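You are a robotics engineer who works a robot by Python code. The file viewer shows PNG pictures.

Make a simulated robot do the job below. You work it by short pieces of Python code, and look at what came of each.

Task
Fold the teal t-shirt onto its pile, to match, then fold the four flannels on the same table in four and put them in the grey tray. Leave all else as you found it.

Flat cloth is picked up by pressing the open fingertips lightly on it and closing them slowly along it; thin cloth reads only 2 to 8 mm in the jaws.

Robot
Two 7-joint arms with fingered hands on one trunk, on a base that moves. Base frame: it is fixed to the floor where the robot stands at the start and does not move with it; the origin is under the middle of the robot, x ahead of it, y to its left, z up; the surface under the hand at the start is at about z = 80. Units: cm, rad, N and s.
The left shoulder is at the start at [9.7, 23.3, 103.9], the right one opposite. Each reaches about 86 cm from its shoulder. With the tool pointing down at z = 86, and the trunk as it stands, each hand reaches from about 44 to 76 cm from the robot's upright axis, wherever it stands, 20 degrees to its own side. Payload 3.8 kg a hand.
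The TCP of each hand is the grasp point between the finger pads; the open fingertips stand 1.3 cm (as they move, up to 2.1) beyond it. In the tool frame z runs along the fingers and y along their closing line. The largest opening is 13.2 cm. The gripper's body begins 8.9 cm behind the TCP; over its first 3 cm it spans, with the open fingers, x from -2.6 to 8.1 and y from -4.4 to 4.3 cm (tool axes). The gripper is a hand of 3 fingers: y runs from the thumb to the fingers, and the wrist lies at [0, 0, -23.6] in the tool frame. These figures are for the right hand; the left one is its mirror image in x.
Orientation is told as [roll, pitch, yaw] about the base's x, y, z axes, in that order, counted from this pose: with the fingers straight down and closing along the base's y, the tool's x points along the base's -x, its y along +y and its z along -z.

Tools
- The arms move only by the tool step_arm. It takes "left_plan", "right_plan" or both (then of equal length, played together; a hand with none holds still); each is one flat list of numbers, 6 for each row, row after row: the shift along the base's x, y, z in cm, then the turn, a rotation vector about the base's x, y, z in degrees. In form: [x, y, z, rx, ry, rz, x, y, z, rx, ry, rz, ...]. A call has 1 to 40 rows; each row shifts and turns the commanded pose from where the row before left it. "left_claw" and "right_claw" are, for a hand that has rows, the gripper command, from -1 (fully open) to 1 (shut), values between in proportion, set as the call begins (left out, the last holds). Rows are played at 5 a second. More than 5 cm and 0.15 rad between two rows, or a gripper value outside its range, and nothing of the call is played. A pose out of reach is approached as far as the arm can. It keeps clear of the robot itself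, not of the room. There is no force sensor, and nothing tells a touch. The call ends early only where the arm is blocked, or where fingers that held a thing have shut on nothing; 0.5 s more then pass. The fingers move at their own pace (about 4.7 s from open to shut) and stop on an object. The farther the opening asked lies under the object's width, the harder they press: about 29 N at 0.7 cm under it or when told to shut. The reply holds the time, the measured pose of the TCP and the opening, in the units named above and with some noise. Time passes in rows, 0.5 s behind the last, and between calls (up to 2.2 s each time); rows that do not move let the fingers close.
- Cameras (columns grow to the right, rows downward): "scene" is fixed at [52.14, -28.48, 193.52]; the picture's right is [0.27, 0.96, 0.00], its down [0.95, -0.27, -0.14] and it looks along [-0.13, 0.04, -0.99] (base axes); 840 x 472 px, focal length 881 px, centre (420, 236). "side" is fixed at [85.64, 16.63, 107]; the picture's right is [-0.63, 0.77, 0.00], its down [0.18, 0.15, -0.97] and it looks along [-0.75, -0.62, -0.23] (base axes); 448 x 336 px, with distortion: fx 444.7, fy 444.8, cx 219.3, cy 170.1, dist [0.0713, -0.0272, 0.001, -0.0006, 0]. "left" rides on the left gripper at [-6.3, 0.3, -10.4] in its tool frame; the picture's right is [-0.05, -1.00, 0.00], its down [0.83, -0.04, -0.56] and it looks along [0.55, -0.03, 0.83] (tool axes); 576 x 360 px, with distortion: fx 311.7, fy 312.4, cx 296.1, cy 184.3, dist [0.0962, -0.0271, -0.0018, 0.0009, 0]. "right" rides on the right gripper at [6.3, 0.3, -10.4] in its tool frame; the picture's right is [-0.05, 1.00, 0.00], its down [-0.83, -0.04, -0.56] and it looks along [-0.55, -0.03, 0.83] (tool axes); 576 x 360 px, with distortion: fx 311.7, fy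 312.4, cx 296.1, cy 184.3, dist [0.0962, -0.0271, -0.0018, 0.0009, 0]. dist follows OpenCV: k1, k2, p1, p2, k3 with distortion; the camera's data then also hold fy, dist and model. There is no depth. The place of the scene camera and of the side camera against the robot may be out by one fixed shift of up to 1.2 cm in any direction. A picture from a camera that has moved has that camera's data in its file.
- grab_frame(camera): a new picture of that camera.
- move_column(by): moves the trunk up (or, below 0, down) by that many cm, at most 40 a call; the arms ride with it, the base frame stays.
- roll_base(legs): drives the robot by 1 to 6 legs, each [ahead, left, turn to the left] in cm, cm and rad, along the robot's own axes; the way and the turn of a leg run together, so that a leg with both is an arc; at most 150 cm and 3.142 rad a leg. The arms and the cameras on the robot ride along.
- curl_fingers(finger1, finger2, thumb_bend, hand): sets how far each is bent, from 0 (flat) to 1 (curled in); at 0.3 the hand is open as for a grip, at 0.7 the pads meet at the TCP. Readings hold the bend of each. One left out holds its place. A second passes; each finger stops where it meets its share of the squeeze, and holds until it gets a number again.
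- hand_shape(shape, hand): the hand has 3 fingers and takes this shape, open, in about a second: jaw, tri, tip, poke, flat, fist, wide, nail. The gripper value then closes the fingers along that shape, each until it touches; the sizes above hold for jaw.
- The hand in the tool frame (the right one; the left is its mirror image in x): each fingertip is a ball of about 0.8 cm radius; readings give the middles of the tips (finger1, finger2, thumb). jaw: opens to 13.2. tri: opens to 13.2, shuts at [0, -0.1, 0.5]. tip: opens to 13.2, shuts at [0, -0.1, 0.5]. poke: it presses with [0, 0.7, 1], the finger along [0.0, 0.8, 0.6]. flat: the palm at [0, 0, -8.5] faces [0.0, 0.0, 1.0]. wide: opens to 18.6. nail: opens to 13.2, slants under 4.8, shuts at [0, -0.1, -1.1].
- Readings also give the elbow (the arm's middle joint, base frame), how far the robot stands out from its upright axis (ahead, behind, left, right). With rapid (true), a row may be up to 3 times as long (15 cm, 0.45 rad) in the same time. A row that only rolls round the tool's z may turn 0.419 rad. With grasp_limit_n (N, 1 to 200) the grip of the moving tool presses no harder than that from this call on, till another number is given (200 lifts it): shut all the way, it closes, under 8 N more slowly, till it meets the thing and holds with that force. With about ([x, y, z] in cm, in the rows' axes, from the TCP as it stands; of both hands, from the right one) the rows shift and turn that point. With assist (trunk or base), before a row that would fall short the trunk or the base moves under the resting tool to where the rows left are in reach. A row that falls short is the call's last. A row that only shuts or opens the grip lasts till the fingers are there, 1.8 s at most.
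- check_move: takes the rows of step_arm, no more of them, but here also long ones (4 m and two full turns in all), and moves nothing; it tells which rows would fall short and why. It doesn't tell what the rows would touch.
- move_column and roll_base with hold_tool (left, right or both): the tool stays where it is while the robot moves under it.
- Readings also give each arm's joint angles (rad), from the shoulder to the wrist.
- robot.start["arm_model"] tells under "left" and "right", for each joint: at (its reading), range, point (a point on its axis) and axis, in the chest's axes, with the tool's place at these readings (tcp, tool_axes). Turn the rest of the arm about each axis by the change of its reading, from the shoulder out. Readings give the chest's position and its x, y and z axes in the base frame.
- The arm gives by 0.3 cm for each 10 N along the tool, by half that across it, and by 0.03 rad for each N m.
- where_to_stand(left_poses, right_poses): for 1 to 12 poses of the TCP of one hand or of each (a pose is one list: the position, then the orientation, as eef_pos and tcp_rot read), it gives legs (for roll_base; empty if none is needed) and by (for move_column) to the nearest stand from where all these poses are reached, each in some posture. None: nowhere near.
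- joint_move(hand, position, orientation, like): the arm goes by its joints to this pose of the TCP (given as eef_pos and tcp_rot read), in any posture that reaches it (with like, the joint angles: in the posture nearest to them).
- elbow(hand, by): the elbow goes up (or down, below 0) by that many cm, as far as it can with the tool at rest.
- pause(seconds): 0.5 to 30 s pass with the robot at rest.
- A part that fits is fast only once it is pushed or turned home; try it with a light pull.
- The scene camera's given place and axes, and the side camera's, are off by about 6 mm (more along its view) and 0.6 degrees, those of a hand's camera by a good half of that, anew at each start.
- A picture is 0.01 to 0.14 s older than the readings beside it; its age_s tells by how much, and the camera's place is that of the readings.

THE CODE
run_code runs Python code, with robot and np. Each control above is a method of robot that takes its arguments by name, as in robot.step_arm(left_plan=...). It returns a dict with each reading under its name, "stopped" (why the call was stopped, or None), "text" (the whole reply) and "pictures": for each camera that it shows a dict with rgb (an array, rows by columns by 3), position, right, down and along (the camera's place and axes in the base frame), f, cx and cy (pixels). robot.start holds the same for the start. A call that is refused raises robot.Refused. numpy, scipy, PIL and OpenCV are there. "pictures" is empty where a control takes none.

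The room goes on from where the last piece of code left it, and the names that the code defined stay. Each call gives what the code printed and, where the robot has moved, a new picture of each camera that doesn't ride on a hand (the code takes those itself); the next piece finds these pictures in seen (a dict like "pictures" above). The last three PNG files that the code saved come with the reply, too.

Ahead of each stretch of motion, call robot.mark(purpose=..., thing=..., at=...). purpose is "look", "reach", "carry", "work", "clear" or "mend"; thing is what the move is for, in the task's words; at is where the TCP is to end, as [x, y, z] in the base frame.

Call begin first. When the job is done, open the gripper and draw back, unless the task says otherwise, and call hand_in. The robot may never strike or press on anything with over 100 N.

Request:
begin()

```text
The code runs in /workdir/runs/start0.
time_s: 0.0
left_eef_pos: [36.37, -6.45, 95.52]
left_tcp_rot: [0.0, 0.002, -0.009]
left_gripper_width: 13.2
left_shape: jaw
left_bend: [0.3, 0.3, 0.3]
left_fingertips: [[-1.22, 7.36, 0.5], [1.15, 7.35, 0.53], [-0.05, -7.54, 0.45]]
left_joint angles: [2.368, 0.593, -1.155, 1.82, -1.22, 1.709, 0.223]
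left_elbow: [40.5, 22.69, 114.01]
right_eef_pos: [36.41, -48.71, 102.72]
right_tcp_rot: [0.002, -0.002, 0.007]
right_gripper_width: 13.2
right_shape: jaw
right_bend: [0.3, 0.3, 0.3]
right_fingertips: [[1.18, 7.39, 0.44], [-1.18, 7.35, 0.45], [0.03, -7.48, 0.43]]
right_joint angles: [-0.997, 1.782, 2.023, 1.693, 1.915, -2.005, -1.251]
right_elbow: [10.39, -54.59, 112.82]
trunk travel left (down, up): [-32.8, 15.4]
robot x, y, heading: [-0.25, -0.12, 0.0]
stands out: [47.0, 28.0, 31.0, 61.0]
chest position: [5.07, 0.0, 102.77]
chest axes: [[0.8594, 0.0, -0.5112], [0.0, 1.0, 0.0], [0.5112, 0.0, 0.8594]]
at 0 s; pictures: scene, side
```

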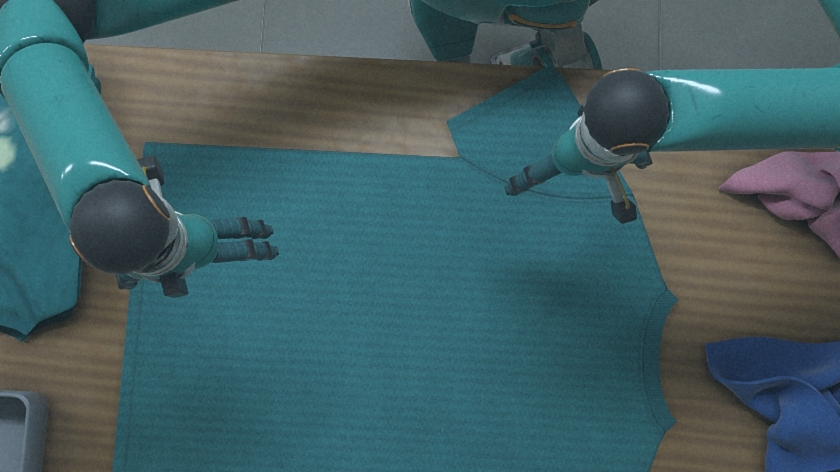

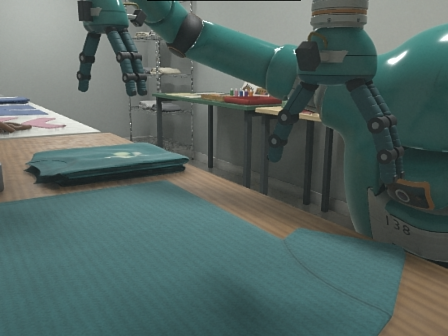

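```python
from PIL import Image
import cv2, os, json
print(os.getcwd())
print({k:(v if k not in('pictures',) else None) for k,v in robot.start.items() if k!='text'})
P={}
for c in ['scene','side','left','right']:
    r=robot.grab_frame(camera=c)
    p=r['pictures'][c]
    P[c]=p
    print(c,{k:v for k,v in p.items() if k!='rgb'})
def save(p,name,s=2):
    im=Image.fromarray(p['rgb'] if isinstance(p,dict) else p)
    im=im.resize((int(im.width*s),int(im.height*s)),Image.LANCZOS)
    im.save(name)
save(P['scene'],'scene.png');save(P['left'],'left.png');save(P['right'],'right.png')
```

```text
/workdir/runs/start0
{'stopped': None, 'time_s': 0.0, 'left_eef_pos': [36.37, -6.45, 95.52], 'left_tcp_rot': [0.0, 0.002, -0.009], 'left_gripper_width': 13.2, 'left_shape': 'jaw', 'left_bend': [0.3, 0.3, 0.3], 'left_fingertips': [[-1.22, 7.36, 0.5], [1.15, 7.35, 0.53], [-0.05, -7.54, 0.45]], 'left_joint angles': [2.368, 0.593, -1.155, 1.82, -1.22, 1.709, 0.223], 'left_elbow': [40.5, 22.69, 114.01], 'right_eef_pos': [36.41, -48.71, 102.72], 'right_tcp_rot': [0.002, -0.002, 0.007], 'right_gripper_width': 13.2, 'right_shape': 'jaw', 'right_bend': [0.3, 0.3, 0.3], 'right_fingertips': [[1.18, 7.39, 0.44], [-1.18, 7.35, 0.45], [0.03, -7.48, 0.43]], 'right_joint angles': [-0.997, 1.782, 2.023, 1.693, 1.915, -2.005, -1.251], 'right_elbow': [10.39, -54.59, 112.82], 'trunk travel left (down, up)': [-32.8, 15.4], 'robot x, y, heading': [-0.25, -0.12, 0.0], 'stands out': [47.0, 28.0, 31.0, 61.0], 'chest position': [5.07, 0.0, 102.77], 'chest axes': [[0.8594, 0.0, -0.5112], [0.0, 1.0, 0.0], [0.5112, 0.0, 0.8594]], 'pictures': None, 'arm_model': {'left': {'at': [2.36911, 0.59289, -1.15523, 1.82003, -1.21929, 1.7085, 0.22375], 'range': [[-1.15192, 2.96706], [-0.40143, 2.56563], [-2.56563, 2.56563],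 [0.03491, 2.51327], [-2.86234, 2.86234], [-2.00713, 2.00713], [-3.00197, 3.00197]], 'point': [[2.0, 17.39, 0.0], [3.42, 23.26, 3.34], [9.89, 23.96, 10.5], [24.66, 22.73, 27.78], [23.96, 13.05, 30.06], [18.57, -6.46, 30.12], [21.37, -6.46, 25.39]], 'axis': [[0.0, -0.9553, -0.2955], [-0.7161, -0.2063, 0.6668], [-0.6682, -0.0733, -0.7403], [0.7365, -0.2053, -0.6445], [0.2663, 0.9639, -0.0027], [0.8374, -0.23, 0.4959], [-0.5094, 0.0007, 0.8605]], 'slides': [False, False, False, False, False, False, False], 'tcp': [30.61, -6.47, 9.78], 'tool_axes': [[-0.8605, 0.0082, -0.5094], [0.0075, 1.0, 0.0036], [0.5094, -0.0007, -0.8605]]}, 'right': {'at': [-0.99658, 1.78111, 2.02214, 1.69262, 1.91515, -2.00573, -1.25105], 'range': [[-1.15192, 2.96706], [-0.40143, 2.56563], [-2.56563, 2.56563], [0.03491, 2.51327], [-2.86234, 2.86234], [-2.00713, 2.00713], [-3.00197, 3.00197]], 'point': [[2.0, -17.39, 0.0], [0.29, -24.02, 0.89], [-0.44, -33.36, 3.29], [-0.61, -54.64, 11.36], [4.32, -54.64, 20.03], [14.86, -48.74, 36.27], [17.68, -48.74, 31.55]], 'axis': [[0.0, -0.9553, 0.2955], [-0.5432, 0.2481, 0.8021], [-0.0751, -0.9659, 0.2479], [-0.8535, 0.1908, 0.4849], [0.521, 0.2912, 0.8024], [0.2769, -0.9468, 0.1639], [0.5128, 0.0014, -0.8585]], 'slides': [False, False, False, False, False, False, False], 'tcp': [26.98, -48.71, 15.98], 'tool_axes': [[-0.8585, -0.0078, -0.5128], [-0.0074, 1.0, -0.0028], [0.5128, 0.0014, -0.8585]]}}}
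scene {'position': array([ 52.14, -28.48, 193.52]), 'right': array([0.2721, 0.9623, 0.    ]), 'down': array([ 0.9529, -0.2695, -0.1389]), 'along': array([-0.1337,  0.0378, -0.9903]), 'f': 880.8, 'cx': 420.0, 'cy': 236.0, 'age_s': 0.101}
side {'position': array([ 85.64,  16.63, 107.  ]), 'right': array([-0.6347,  0.7727,  0.    ]), 'down': array([ 0.1772,  0.1456, -0.9733]), 'along': array([-0.7521, -0.6178, -0.2293]), 'f': 444.7, 'cx': 219.3, 'cy': 170.1, 'fy': 444.8, 'dist': array([ 0.0713, -0.0272,  0.001 , -0.0006,  0.    ]), 'model': 'radial', 'age_s': 0.102}
left {'position': array([ 42.68,  -6.13, 105.84]), 'right': array([ 4.340e-02, -9.991e-01, -7.000e-04]), 'down': array([-0.8302, -0.0365,  0.5563]), 'along': array([-0.5559, -0.0235, -0.831 ]), 'f': 311.7, 'cx': 296.1, 'cy': 184.3, 'fy': 312.4, 'dist': array([ 0.0962, -0.0271, -0.0018,  0.0009,  0.    ]), 'model': 'radial', 'age_s': 0.099}
right {'position': array([ 30.07, -48.43, 113.1 ]), 'right': array([0.0445, 0.999 , 0.0025]), 'down': array([ 0.8295, -0.0385,  0.5573]), 'along': array([ 0.5568, -0.0227, -0.8303]), 'f': 311.7, 'cx': 296.1, 'cy': 184.3, 'fy': 312.4, 'dist': array([ 0.0962, -0.0271, -0.0018,  0.0009,  0.    ]), 'model': 'radial', 'age_s': 0.084}
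at 0 s; pictures: scene.png, left.png, right.png
```

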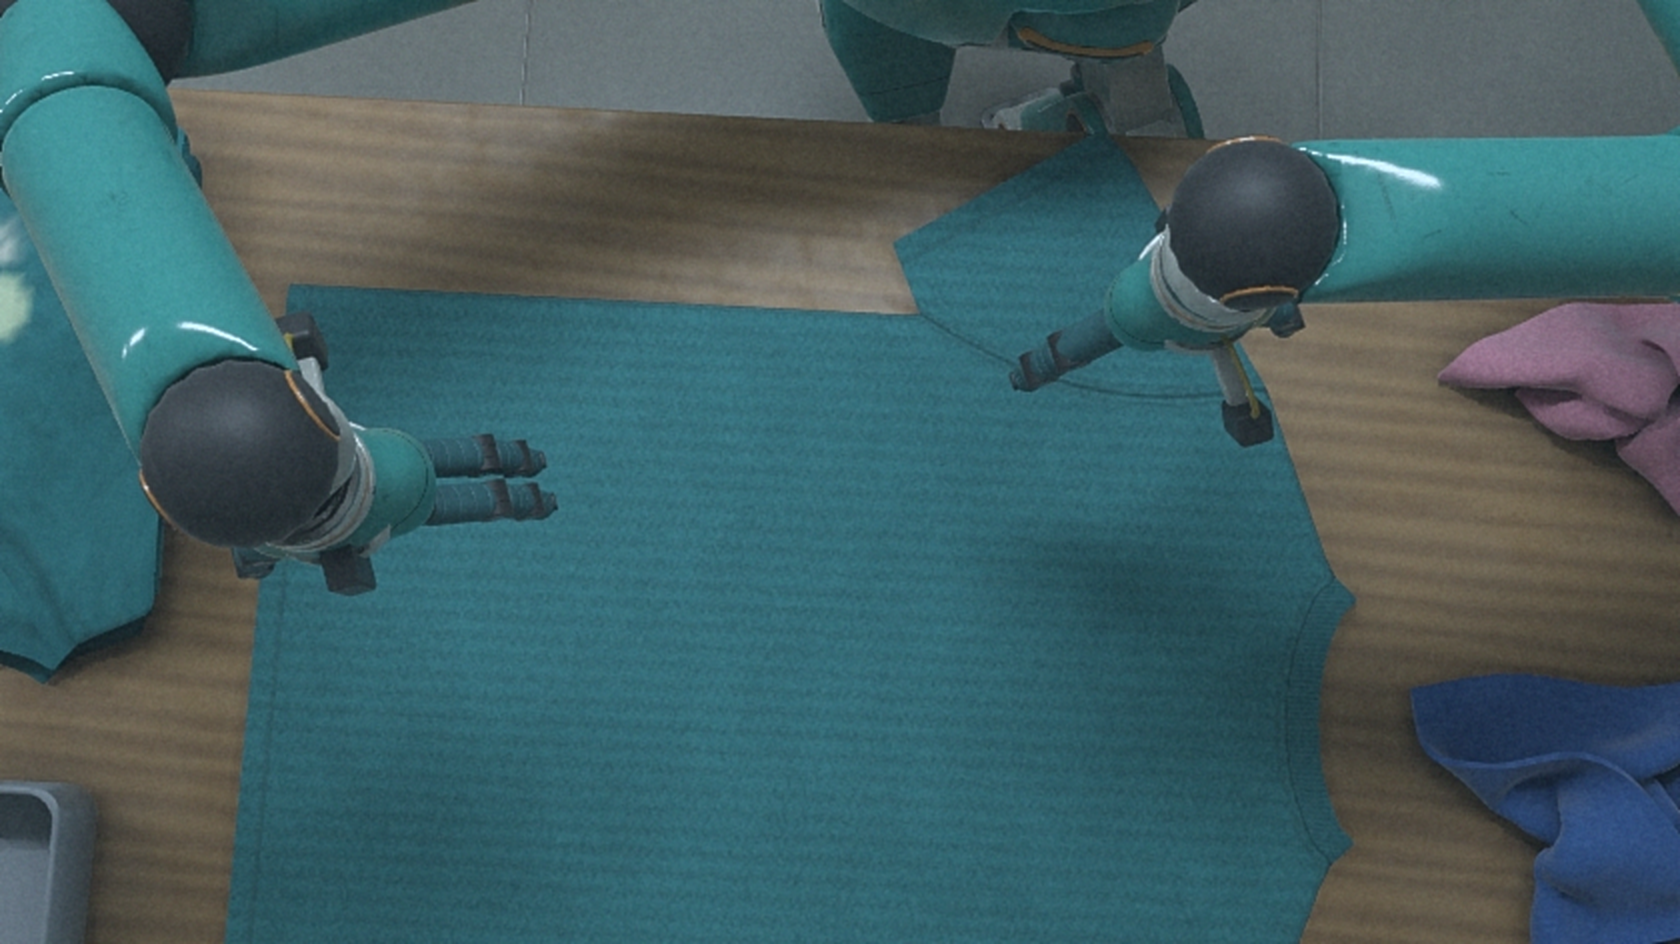

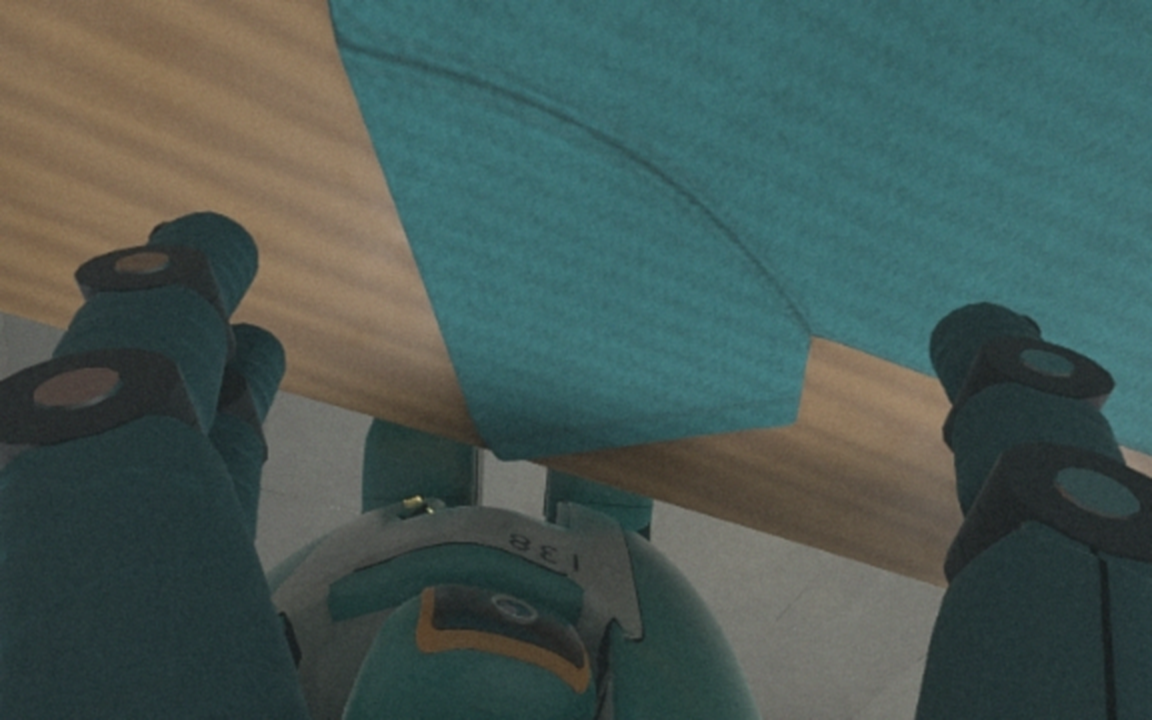

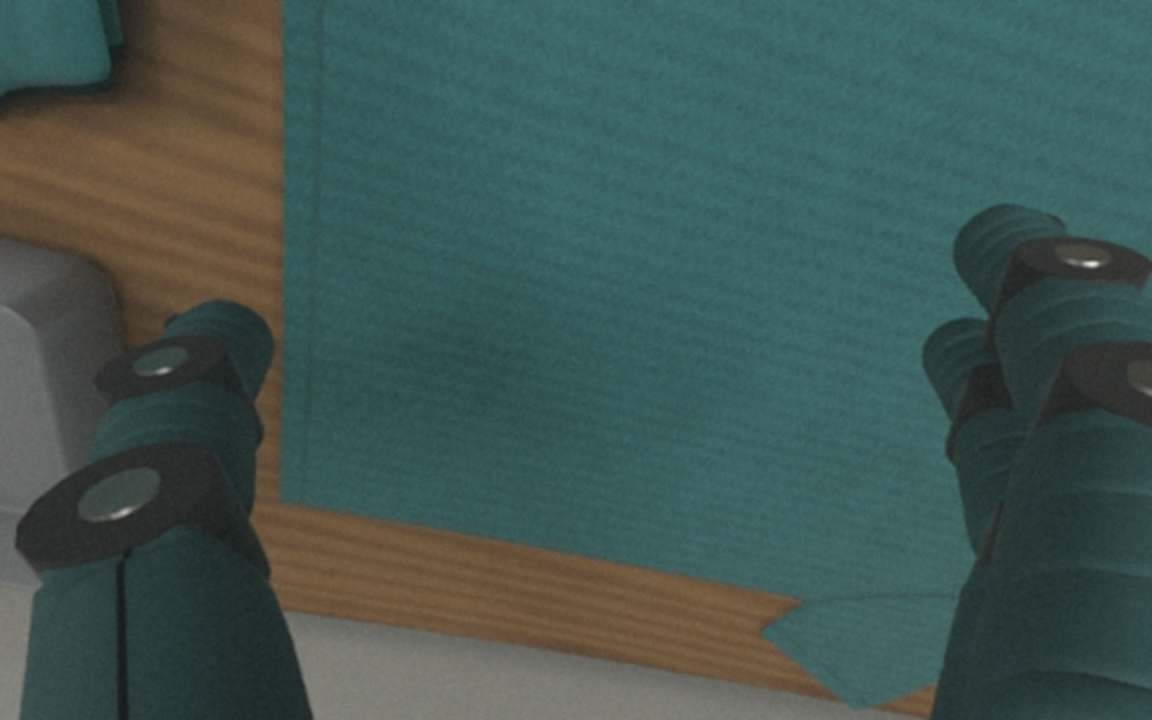

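```python
from scipy.spatial.transform import Rotation as Rot
from PIL import ImageDraw
TZ=80.0
def camK(p):
    K=np.array([[p['f'],0,p['cx']],[0,p.get('fy',p['f']),p['cy']],[0,0,1.]])
    d=np.array(p.get('dist',np.zeros(5)),float)
    R=np.array([p['right'],p['down'],p['along']],float)
    return K,d,R,np.array(p['position'],float)
def proj(p,X):
    K,d,R,c=camK(p)
    X=np.atleast_2d(np.array(X,float))
    q=(X-c)@R.T
    x=q[:,0]/q[:,2];y=q[:,1]/q[:,2]
    r2=x*x+y*y
    k=1+d[0]*r2+d[1]*r2*r2+d[4]*r2**3
    xd=x*k+2*d[2]*x*y+d[3]*(r2+2*x*x); yd=y*k+d[2]*(r2+2*y*y)+2*d[3]*x*y
    uv=np.stack([K[0,0]*xd+K[0,2],K[1,1]*yd+K[1,2]],1)
    uv[(q[:,2]<=0)|(r2>1.8)]=-1e4
    return uv
def ray(p,uv):
    K,d,R,c=camK(p)
    uv=np.atleast_2d(np.array(uv,float))
    n=cv2.undistortPoints(uv.reshape(-1,1,2),K,d).reshape(-1,2)
    v=np.c_[n,np.ones(len(n))]@R
    return c,v/np.linalg.norm(v,axis=1,keepdims=True)
def bp(p,uv,z=None):
    z=TZ if z is None else z
    c,v=ray(p,uv)
    t=(z-c[2])/v[:,2]
    return c+v*t[:,None]
def tri(ps,uvs):
    A=np.zeros((3,3));b=np.zeros(3);rs=[]
    for p,uv in zip(ps,uvs):
        c,v=ray(p,uv);v=v[0];M=np.eye(3)-np.outer(v,v);A+=M;b+=M@c;rs.append((c,M))
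    X=np.linalg.solve(A,b)
    return X,[np.linalg.norm(M@(X-c)) for c,M in rs]
def ortho(p,xr,yr,s=8,z=None,grid=10,name=None):
    # picture: up = +x, left = +y
    z=TZ if z is None else z
    H=int((xr[1]-xr[0])*s);W=int((yr[1]-yr[0])*s)
    xs=xr[1]-(np.arange(H)+.5)/s; ys=yr[1]-(np.arange(W)+.5)/s
    X,Y=np.meshgrid(xs,ys,indexing='ij')
    uv=proj(p,np.c_[X.ravel(),Y.ravel(),np.full(X.size,z)]).reshape(H,W,2).astype(np.float32)
    im=cv2.remap(p['rgb'],uv[...,0],uv[...,1],cv2.INTER_CUBIC)
    im=Image.fromarray(im)
    if grid:
        d=ImageDraw.Draw(im,'RGBA')
        for x in range(int(np.ceil(xr[0]/grid))*grid,int(xr[1])+1,grid):
            d.line([(0,(xr[1]-x)*s),(W,(xr[1]-x)*s)],fill=(255,255,0,70));d.text((2,(xr[1]-x)*s),str(x),fill=(255,255,0,255))
        for y in range(int(np.ceil(yr[0]/grid))*grid,int(yr[1])+1,grid):
            d.line([((yr[1]-y)*s,0),((yr[1]-y)*s,H)],fill=(255,255,0,70));d.text(((yr[1]-y)*s+2,2),str(y),fill=(255,255,0,255))
    if name: im.save(name)
    return im
ortho(P['scene'],(-10,100),(-100,50),s=9,name='o1.png')
ortho(P['side'],(-10,100),(-150,30),s=7,name='o2.png')
save(P['side'],'side.png',3.5)
for n,uv in dict(hemnear=(145,143),armpit=(459,157),sl1=(447,122),sl2=(552,66),shoulder=(633,196),c1=(677,301),c2=(676,423),t1=(90,45),t2=(600,70)).items():
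    print(n,bp(P['scene'],uv).round(1))
for n,uv in dict(hemfar=(140,251),armpitfar=(401,299),s1=(381,317),s2=(431,354),t1=(145,305),t2=(465,357)).items():
    print(n,bp(P['right'],uv).round(1))
for n,uv in dict(armpit=(406,168),s1=(398,211),sh=(170,25)).items():
    print(n,bp(P['left'],uv).round(1))
print(tri([P['scene'],P['left']],[(459,157),(406,168)]))
print(tri([P['scene'],P['left'],P['side']],[(447,122),(398,211),(298,229)]))
```

```text
hemnear [[ 15.  -55.7  80. ]]
armpit [[ 28.1 -16.3  80. ]]
sl1 [[ 23.1 -16.6  80. ]]
sl2 [[19.5 -0.9 80. ]]
shoulder [[39.3  4.1 80. ]]
c1 [[54.   5.4 80. ]]
c2 [[68.6  0.5 80. ]]
t1 [[ -0.1 -59.7  80. ]]
t2 [[21.8  5.1 80. ]]
hemfar [[ 62.9 -72.5  80. ]]
armpitfar [[ 75.9 -33.   80. ]]
s1 [[ 80.7 -35.8  80. ]]
s2 [[ 92.4 -25.4  80. ]]
t1 [[ 75.2 -75.5  80. ]]
t2 [[ 93.4 -18.9  80. ]]
armpit [[ 27.7 -17.2  80. ]]
s1 [[ 22.5 -17.7  80. ]]
sh [[38.8  2.9 80. ]]
(array([ 28.48918905, -16.55113328,  81.49529843]), [np.float64(0.09085449373518627), np.float64(0.09085449373517775)])
(array([ 23.48719495, -17.07523619,  80.91078938]), [np.float64(0.44714278391384527), np.float64(0.24012150777435418), np.float64(0.48571575620739826)])
at 0 s; pictures: o1.png, o2.png, side.png
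```

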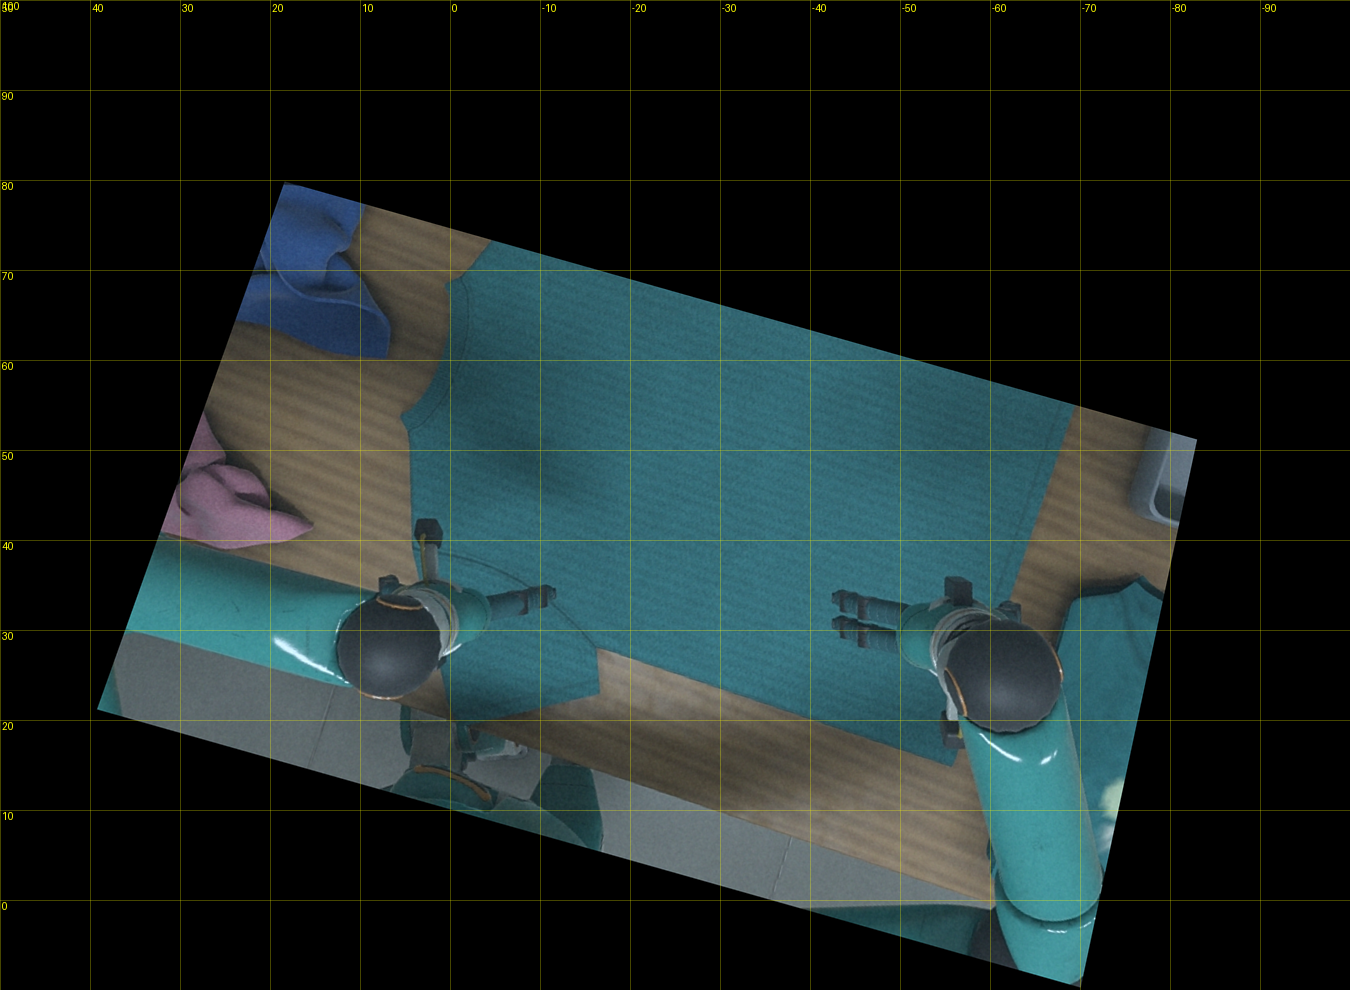

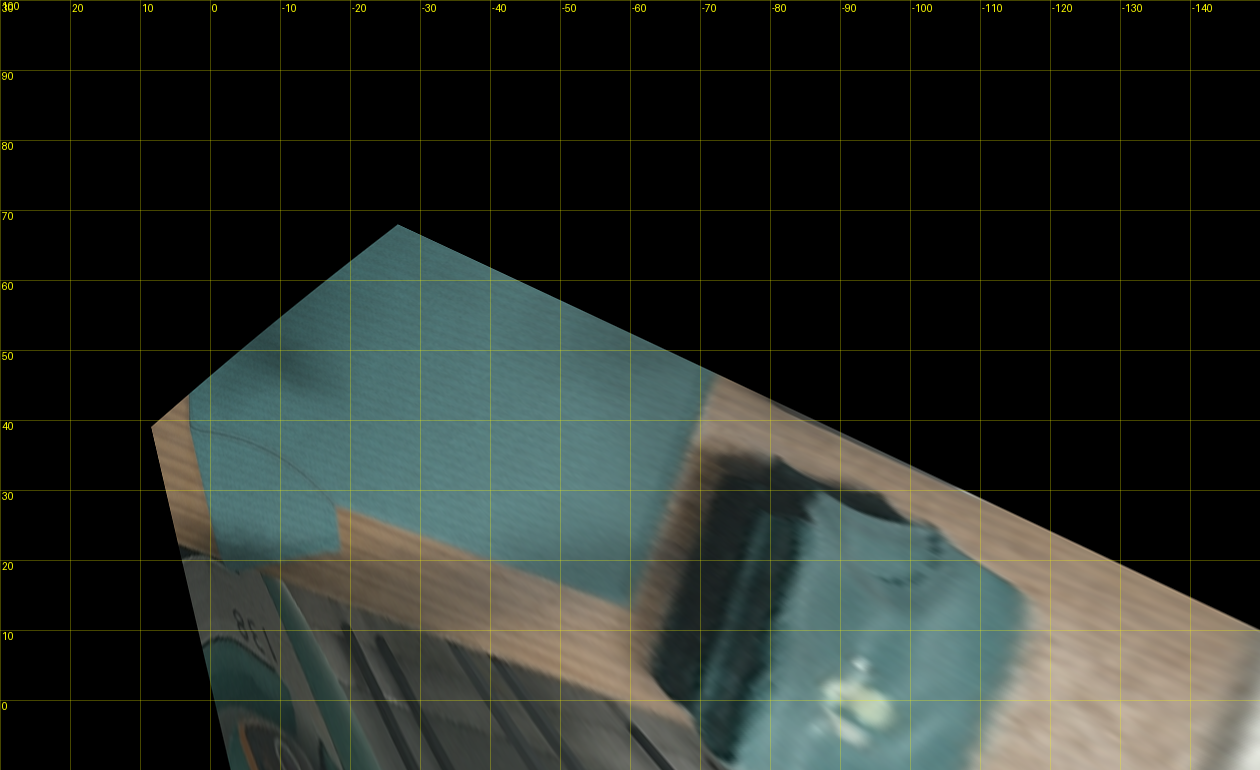

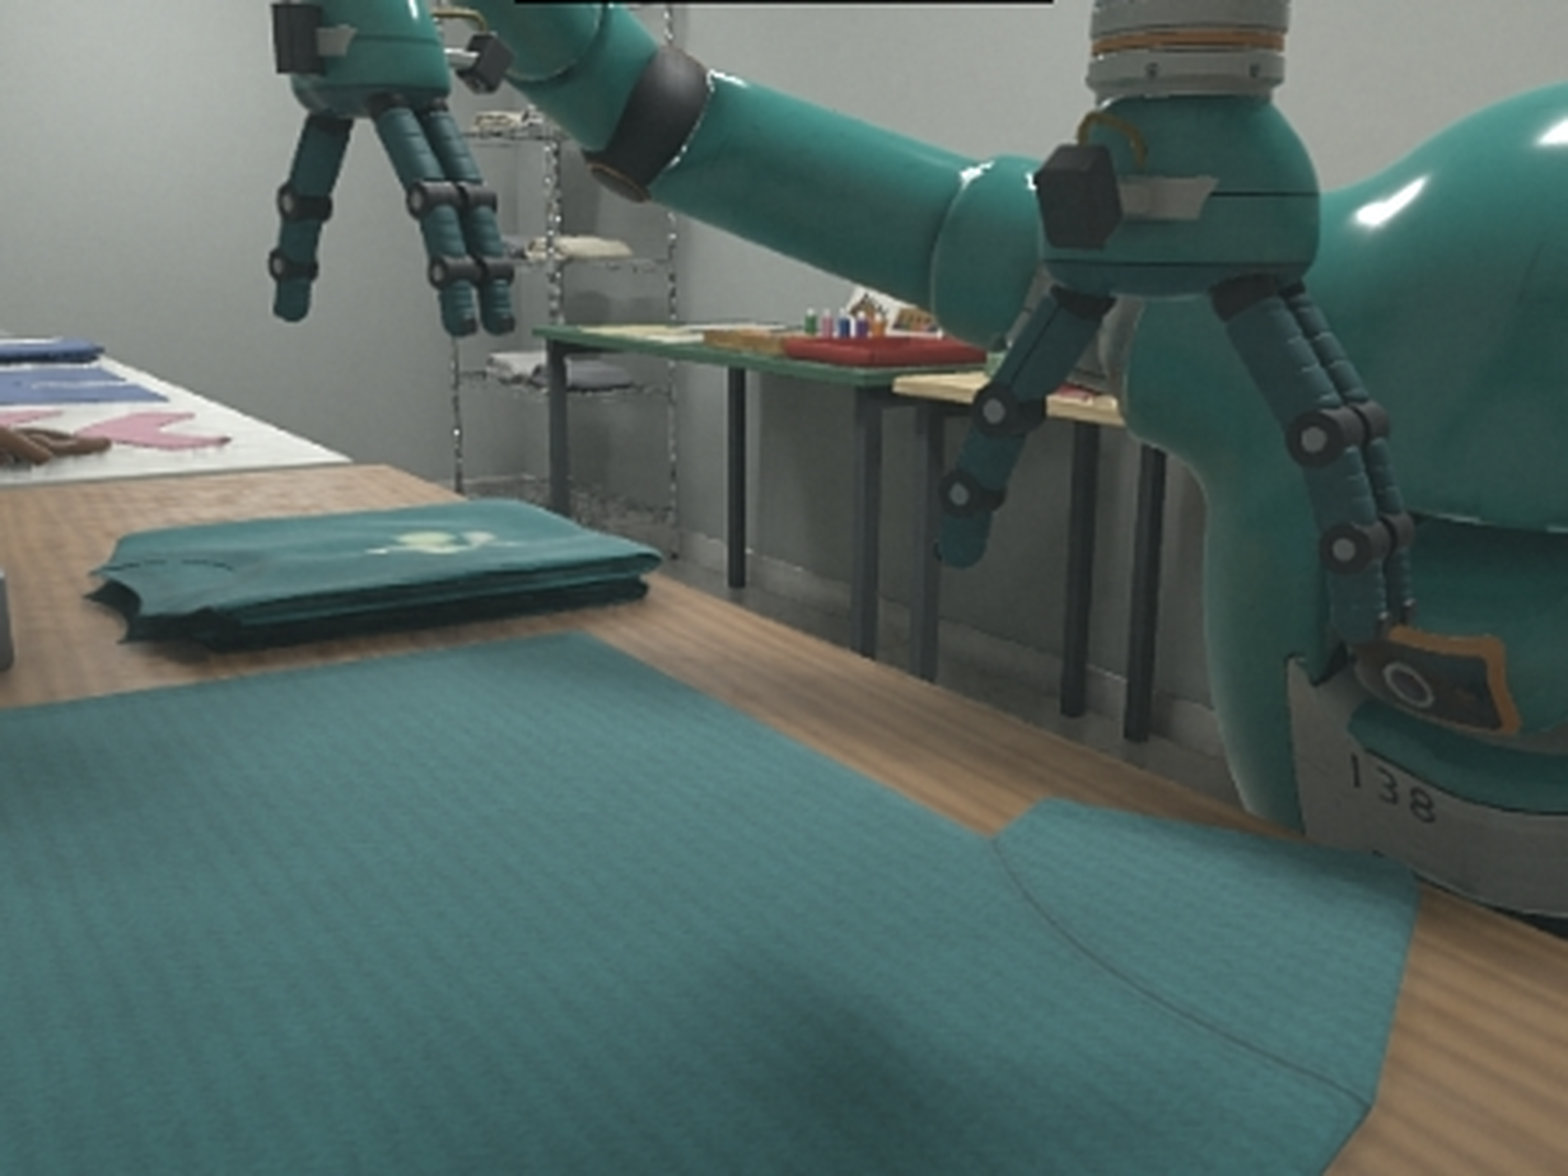

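```python
e=bp(P['scene'],[(90,45),(600,70)])
dv=e[1]-e[0]; TH=-np.arctan2(dv[0],dv[1]); print(np.degrees(TH))
U=np.array([np.cos(TH),np.sin(TH),0]);V=np.array([-np.sin(TH),np.cos(TH),0]);Z=np.array([0,0,1.])
RT=np.array([U,V,Z]).T   # table->base
def T2B(q): return np.array(q,float)@RT.T
def B2T(x): return np.array(x,float)@RT
def orthoT(p,ur,vr,s=8,z=None,grid=10,name=None,gain=1.0,pts=None):
    z=TZ if z is None else z
    H=int((ur[1]-ur[0])*s);W=int((vr[1]-vr[0])*s)
    xs=ur[1]-(np.arange(H)+.5)/s; ys=vr[1]-(np.arange(W)+.5)/s
    X,Y=np.meshgrid(xs,ys,indexing='ij')
    Q=T2B(np.c_[X.ravel(),Y.ravel(),np.full(X.size,z)])
    ps=p if isinstance(p,list) else [p]
    out=np.zeros((H,W,3),np.uint8)
    for pp in ps[::-1]:
        uv=proj(pp,Q).reshape(H,W,2).astype(np.float32)
        im=cv2.remap(pp['rgb'],uv[...,0],uv[...,1],cv2.INTER_CUBIC)
        h,w=pp['rgb'].shape[:2]
        m=(uv[...,0]>=0)&(uv[...,0]<=w-1)&(uv[...,1]>=0)&(uv[...,1]<=h-1)
        out[m]=im[m]
    im=Image.fromarray(np.clip(out*float(gain),0,255).astype(np.uint8))
    d=ImageDraw.Draw(im,'RGBA')
    if grid:
        for x in range(int(np.ceil(ur[0]/grid))*grid,int(ur[1])+1,grid):
            d.line([(0,(ur[1]-x)*s),(W,(ur[1]-x)*s)],fill=(255,255,0,55));d.text((2,(ur[1]-x)*s),str(x),fill=(255,255,0,255),font_size=14)
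        for y in range(int(np.ceil(vr[0]/grid))*grid,int(vr[1])+1,grid):
            d.line([((vr[1]-y)*s,0),((vr[1]-y)*s,H)],fill=(255,255,0,55));d.text(((vr[1]-y)*s+2,2),str(y),fill=(255,255,0,255),font_size=14)
    if pts is not None:
        for q in pts:
            a,b=(vr[1]-q[1])*s,(ur[1]-q[0])*s
            d.ellipse([a-4,b-4,a+4,b+4],outline=(255,0,0,255),width=2)
    if name: im.save(name)
    return im
for a,b in [((25,335),(140/3.5,613/3.5)),((75,306),(215/3.5,605/3.5)),((145,143),(585/3.5,632/3.5)),((633,196),(1368/3.5,1108/3.5)),((459,157),(995/3.5,837/3.5))]:
    X,r=tri([P['scene'],P['side']],[a,b]);print(B2T(X).round(1),np.round(r,2))
X,r=tri([P['scene'],P['right']],[(75,306),(54,40)]);print(B2T(X).round(1),np.round(r,2))
orthoT(P['side'],(15,75),(-100,-40),s=14,z=84,name='o2.png',gain=1.3,grid=5)
orthoT([P['scene'],P['right']],(10,100),(-80,60),s=11,z=80.5,name='o1.png',gain=1.4)
def crop(p,box,s,name,gain=1.0):
    a=p['rgb'] if isinstance(p,dict) else p
    im=Image.fromarray(np.clip(a*float(gain),0,255).astype(np.uint8)).crop(box); im=im.resize((int(im.width*s),int(im.height*s)),Image.BICUBIC); im.save(name)
crop(P['side'],(0,120,210,200),7,'c.png',1.5)
```

```text
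-18.70344504195171
[ 58.2 -59.6  83.1] [0.23 0.23]
[ 54.7 -53.3  84.5] [0.57 0.57]
[ 32.8 -47.8  81. ] [0.51 0.51]
[36.4 16.  80.5] [0.52 0.52]
[32.3 -6.7 80.6] [0.38 0.38]
[ 54.1 -52.9  85.4] [0.08 0.08]
at 0 s; pictures: o2.png, o1.png, c.png
```

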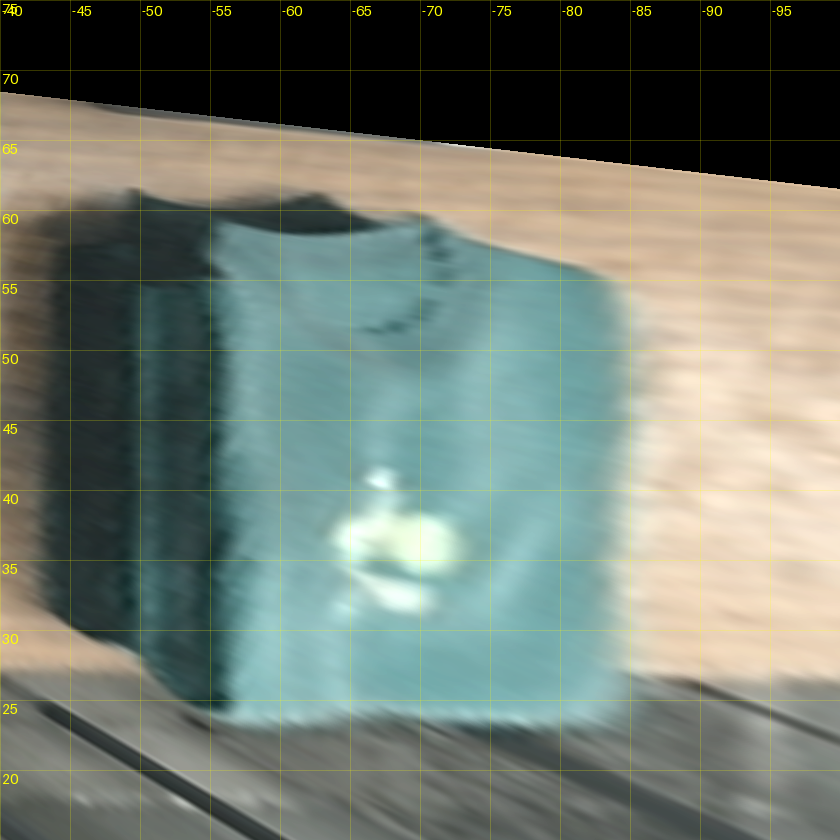

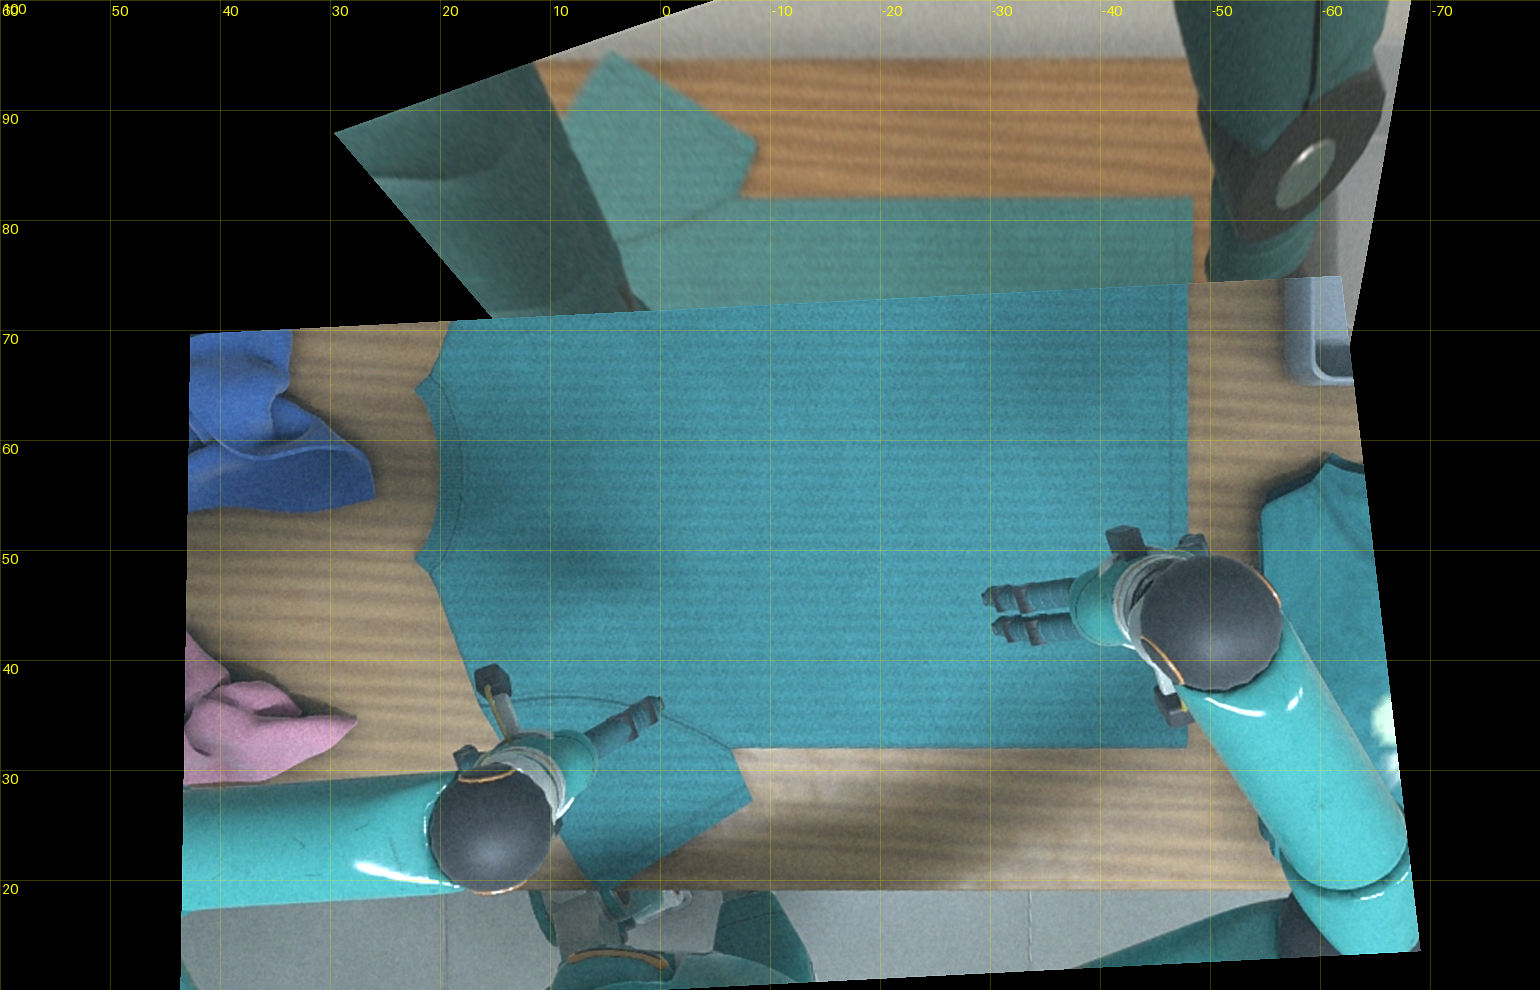

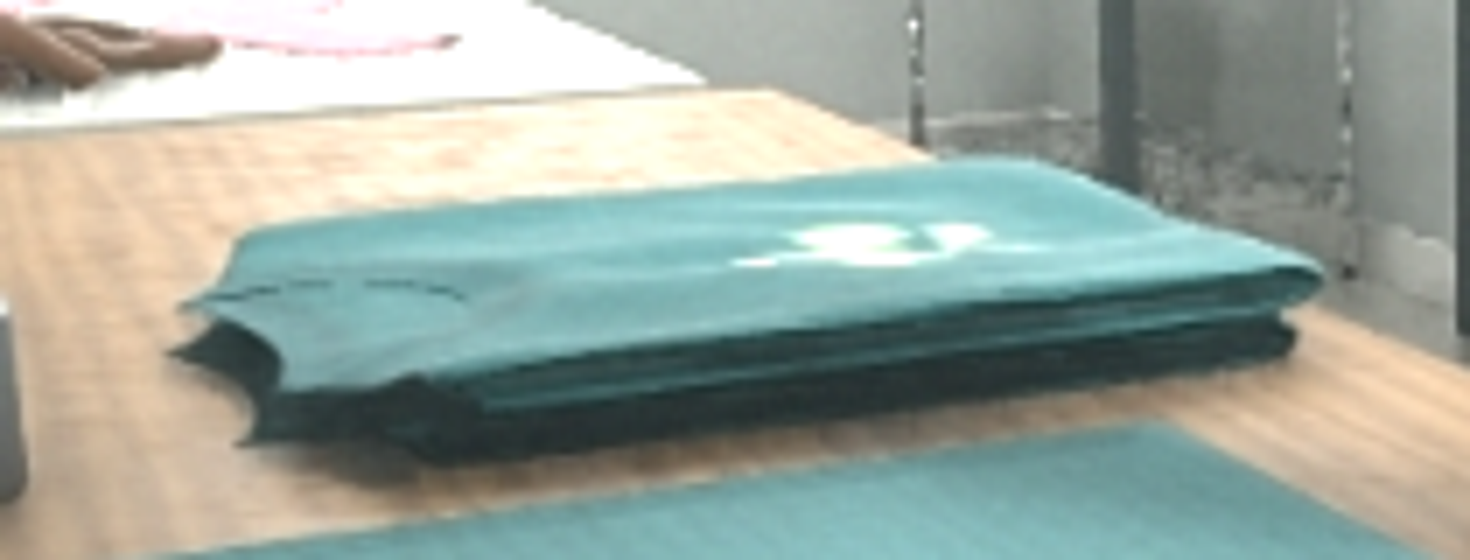

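```python
R0=np.diag([-1.,1,-1])
def rpy2R(r): return Rot.from_euler('xyz',r).as_matrix()@R0
def R2rpy(R): return Rot.from_matrix(R@R0.T).as_euler('xyz')
def RTab(yaw=0,tu=0,tv=0):
    # yaw about z in table frame (deg); tu: fingers lean toward +u (deg); tv: fingers lean toward +v
    return RT@Rot.from_euler('x',tv,degrees=True).as_matrix()@Rot.from_euler('y',-tu,degrees=True).as_matrix()@Rot.from_euler('z',yaw,degrees=True).as_matrix()@R0
print(B2T(RTab(0,20,0)[:,2]),B2T(RTab(0,0,20)[:,2]))
AM=robot.start['arm_model']
def fk(h,q,full=False):
    m=AM[h];R=np.eye(3);t=np.zeros(3);pts=[];axs=[]
    for i in range(7):
        a=np.array(m['axis'][i]);a=a/np.linalg.norm(a);p=np.array(m['point'][i])
        pts.append(R@p+t);axs.append(R@a)
        Ri=Rot.from_rotvec(a*(q[i]-m['at'][i])).as_matrix()
        t=R@(p-Ri@p)+t;R=R@Ri
    x=R@np.array(m['tcp'])+t;Rt=R@np.array(m['tool_axes']).T
    return (x,Rt,np.array(pts),np.array(axs)) if full else (x,Rt)
S=robot.start
C=np.array(S['chest position']);CA=np.array(S['chest axes']).T
for h in ['left','right']:
    x,R=fk(h,S[h+'_joint angles']);print(C+CA@x,R2rpy(CA@R))
    print(np.round(C+np.array(AM[h]['point'])@CA.T,1))
def pose(q,R): return list(map(float,T2B(q)))+list(map(float,R2rpy(R)))
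for nm,l,r in [('near',[(33,10,82),(52,10,82)],[(34,-45,82),(53,-45,82)]),('far',[(80,10,82),(60,10,82)],[(80,-45,82),(60,-45,82)])]:
    for yaw in (90,-90):
        rr=robot.where_to_stand(left_poses=[pose(q,RTab(yaw)) for q in l],right_poses=[pose(q,RTab(yaw)) for q in r])
        print(nm,yaw,rr['text'])
```

```text
[ 3.42020143e-01 -1.18848877e-17 -9.39692621e-01] [ 7.06454910e-18  3.42020143e-01 -9.39692621e-01]
[36.39686723 -6.4543441  95.500426  ] [-0.00049776  0.00233565 -0.00855042]
[[  6.8  17.4 101.7]
 [  9.7  23.3 103.9]
 [ 18.9  24.  106.7]
 [ 40.5  22.7 114. ]
 [ 41.   13.  116.4]
 [ 36.4  -6.5 119.2]
 [ 36.4  -6.5 113.7]]
[ 36.46432554 -48.67096523 102.71679537] [ 0.00123603 -0.00271029  0.0089752 ]
[[  6.8 -17.4 101.7]
 [  5.8 -24.  103.4]
 [  6.4 -33.4 105.8]
 [ 10.4 -54.6 112.8]
 [ 19.  -54.6 117.8]
 [ 36.4 -48.7 126.3]
 [ 36.4 -48.7 120.8]]
near 90 legs: [[0.0, -7.5, 0.0]]
by: 0.0
near -90 legs: [[0.0, -7.5, 0.0]]
by: 0.0
far 90 legs: None
by: None
far -90 legs: None
by: None
at 0 s; pictures: scene, side
```

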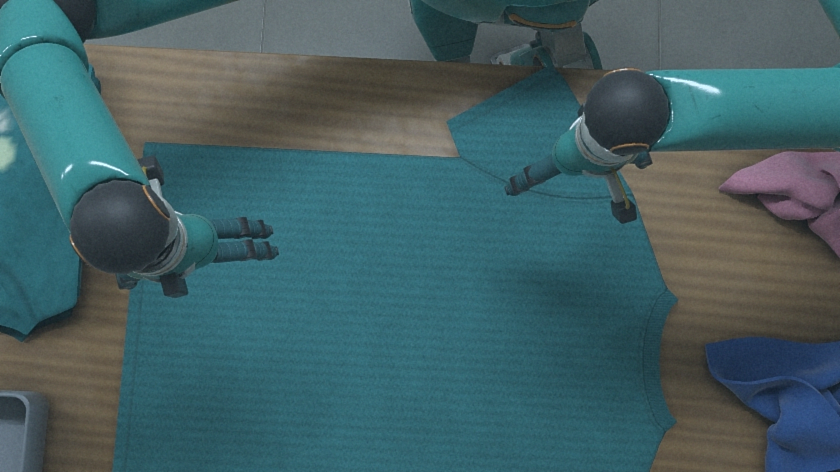

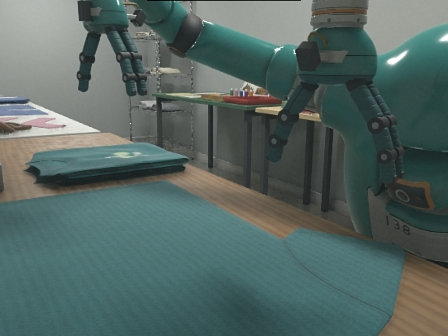

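```python
crop(P['scene'],(380,0,640,110),6,'c.png',1.8)
crop(P['left'],(120,190,400,360),5,'c2.png',1.8)
crop(P['side'],(320,100,448,280),6,'c3.png',1.6)
X,r=tri([P['side'],P['left']],[(398.6,225.7),(272,275)]);print('138',X.round(1),B2T(X).round(1),np.round(r,2))
X,r=tri([P['side'],P['left']],[(402,195),(257,304)]);print('eye',X.round(1),B2T(X).round(1),np.round(r,2))
from scipy.optimize import least_squares
def ik(h,x,R,q0,Cp=None,Ca=None,w=0.02):
    Cp=C if Cp is None else Cp; Ca=CA if Ca is None else Ca
    xl=Ca.T@(np.array(x)-Cp);Rl=Ca.T@R
    rg=np.array(AM[h]['range']);lo=rg[:,0]+.03;hi=rg[:,1]-.03
    q0=np.clip(q0,lo+1e-3,hi-1e-3)
    def f(q):
        a,b=fk(h,q)
        return np.r_[a-xl,20*Rot.from_matrix(b@Rl.T).as_rotvec(),w*(q-q0)]
    s=least_squares(f,q0,bounds=(lo,hi),max_nfev=60)
    return s.x,np.linalg.norm(s.fun[:6])
def Rloc(yaw=0,tu=0,tv=0): return RT.T@RTab(yaw,tu,tv)
for h,sg in (('right',-1),('left',1)):
  for y in (25,0):
    q=np.array(S[h+'_joint angles'])
    for x in (20,25,30,35,40,50,60,65,70,73,76):
        q,e=ik(h,(x,sg*y,82),Rloc(90),q)
        print(h,x,y,round(e,2),q.round(2),(C+CA@fk(h,q,True)[2][3]).round(0))
```

```text
138 [13.8 -4.6 81.5] [14.5  0.  81.5] [0.07 0.07]
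eye [17.  -3.6 87.6] [17.3  2.  87.6] [0.04 0.04]
right 20 25 7.44 [-1.01  2.06  1.57  2.48  1.96 -1.42 -1.95] [ 19. -52. 111.]
right 25 25 4.15 [-0.98  2.07  1.57  2.48  1.87 -1.4  -1.92] [ 20. -52. 112.]
right 30 25 0.9 [-0.97  2.08  1.57  2.48  1.75 -1.37 -1.88] [ 20. -52. 112.]
right 35 25 0.0 [-0.98  2.14  1.56  2.35  1.72 -1.36 -1.95] [ 22. -51. 111.]
right 40 25 0.0 [-0.99  2.23  1.56  2.17  1.74 -1.37 -2.05] [ 24. -50. 111.]
right 50 25 0.0 [-1.01  2.42  1.56  1.75  1.77 -1.4  -2.27] [ 29. -46. 110.]
right 60 25 2.75 [-1.03  2.54  1.57  1.43  1.78 -1.33 -2.48] [ 31. -43. 109.]
right 65 25 5.58 [-1.04  2.54  1.57  1.36  1.77 -1.23 -2.54] [ 31. -43. 109.]
right 70 25 8.57 [-1.06  2.54  1.57  1.31  1.76 -1.12 -2.59] [ 31. -43. 109.]
right 73 25 10.43 [-1.07  2.54  1.57  1.28  1.75 -1.06 -2.62] [ 31. -43. 108.]
right 76 25 12.35 [-1.08  2.54  1.57  1.26  1.74 -0.99 -2.64] [ 31. -43. 108.]
right 20 0 10.59 [-0.8   2.54  1.57  2.48  1.96 -0.99 -1.48] [ 31. -42. 114.]
right 25 0 9.1 [-0.81  2.54  1.57  2.48  1.82 -1.   -1.43] [ 31. -42. 113.]
right 30 0 8.67 [-0.84  2.54  1.57  2.44  1.72 -1.01 -1.44] [ 31. -42. 113.]
right 35 0 8.8 [-0.87  2.54  1.57  2.33  1.71 -1.03 -1.55] [ 31. -42. 112.]
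right 40 0 9.32 [-0.9   2.54  1.57  2.22  1.71 -1.02 -1.66] [ 31. -42. 112.]
right 50 0 11.45 [-0.95  2.54  1.57  2.01  1.7  -0.97 -1.87] [ 31. -43. 111.]
right 60 0 14.9 [-0.99  2.54  1.57  1.84  1.68 -0.88 -2.03] [ 31. -43. 110.]
right 65 0 17.05 [-1.01  2.54  1.57  1.77  1.67 -0.82 -2.1 ] [ 31. -43. 109.]
right 70 0 19.46 [-1.03  2.54  1.57  1.71  1.66 -0.76 -2.16] [ 31. -43. 109.]
right 73 0 21.03 [-1.04  2.54  1.57  1.67  1.65 -0.73 -2.19] [ 31. -43. 109.]
right 76 0 22.67 [-1.05  2.54  1.57  1.64  1.64 -0.69 -2.22] [ 31. -43. 109.]
left 20 25 7.44 [-1.01  2.06  1.57  2.48 -1.18  1.42  1.19] [ 19.  52. 111.]
left 25 25 4.15 [-0.98  2.07  1.57  2.48 -1.27  1.4   1.23] [ 20.  52. 112.]
left 30 25 0.9 [-0.97  2.08  1.57  2.48 -1.39  1.37  1.26] [ 20.  52. 112.]
left 35 25 0.0 [-0.98  2.14  1.56  2.35 -1.42  1.36  1.2 ] [ 22.  51. 111.]
left 40 25 0.0 [-0.99  2.23  1.56  2.17 -1.4   1.37  1.09] [ 24.  50. 111.]
left 50 25 0.0 [-1.    2.42  1.56  1.75 -1.37  1.4   0.87] [ 29.  46. 110.]
left 60 25 2.75 [-1.03  2.54  1.57  1.43 -1.36  1.33  0.66] [ 31.  43. 109.]
left 65 25 5.58 [-1.04  2.54  1.57  1.36 -1.37  1.23  0.6 ] [ 31.  43. 109.]
left 70 25 8.57 [-1.06  2.54  1.57  1.31 -1.38  1.12  0.55] [ 31.  43. 109.]
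left 73 25 10.43 [-1.07  2.54  1.57  1.28 -1.39  1.06  0.52] [ 31.  43. 108.]
left 76 25 12.35 [-1.08  2.54  1.57  1.26 -1.4   0.99  0.5 ] [ 31.  43. 108.]
left 20 0 0.13 [ 2.94  0.48 -1.84  2.48 -1.22  0.71  2.28] [ 31.  17. 128.]
left 25 0 0.0 [ 2.86  0.58 -1.91  2.4  -1.21  0.77  2.09] [ 33.  20. 126.]
left 30 0 0.0 [ 2.79  0.65 -1.95  2.29 -1.19  0.84  1.9 ] [ 35.  23. 125.]
left 35 0 0.0 [ 2.73  0.69 -1.97  2.16 -1.16  0.91  1.72] [ 36.  24. 123.]
left 40 0 0.0 [ 2.67  0.71 -1.98  2.01 -1.13  0.97  1.56] [ 37.  25. 121.]
left 50 0 0.0 [ 2.54  0.69 -1.96  1.64 -1.07  1.1   1.25] [ 39.  25. 118.]
left 60 0 0.0 [ 2.41  0.55 -1.92  1.14 -1.02  1.26  0.93] [ 41.  22. 113.]
left 65 0 0.0 [ 2.33  0.41 -1.9   0.74 -0.99  1.39  0.72] [ 41.  18. 110.]
left 70 0 1.5 [ 2.23  0.19 -1.72  0.19 -1.15  1.5   0.46] [ 40.  12. 105.]
left 73 0 3.31 [ 2.22  0.21 -1.68  0.19 -1.21  1.44  0.45] [ 40.  12. 105.]
left 76 0 5.15 [ 2.21  0.22 -1.65  0.19 -1.24  1.37  0.43] [ 40.  13. 104.]
at 0 s; pictures: c.png, c2.png, c3.png
```

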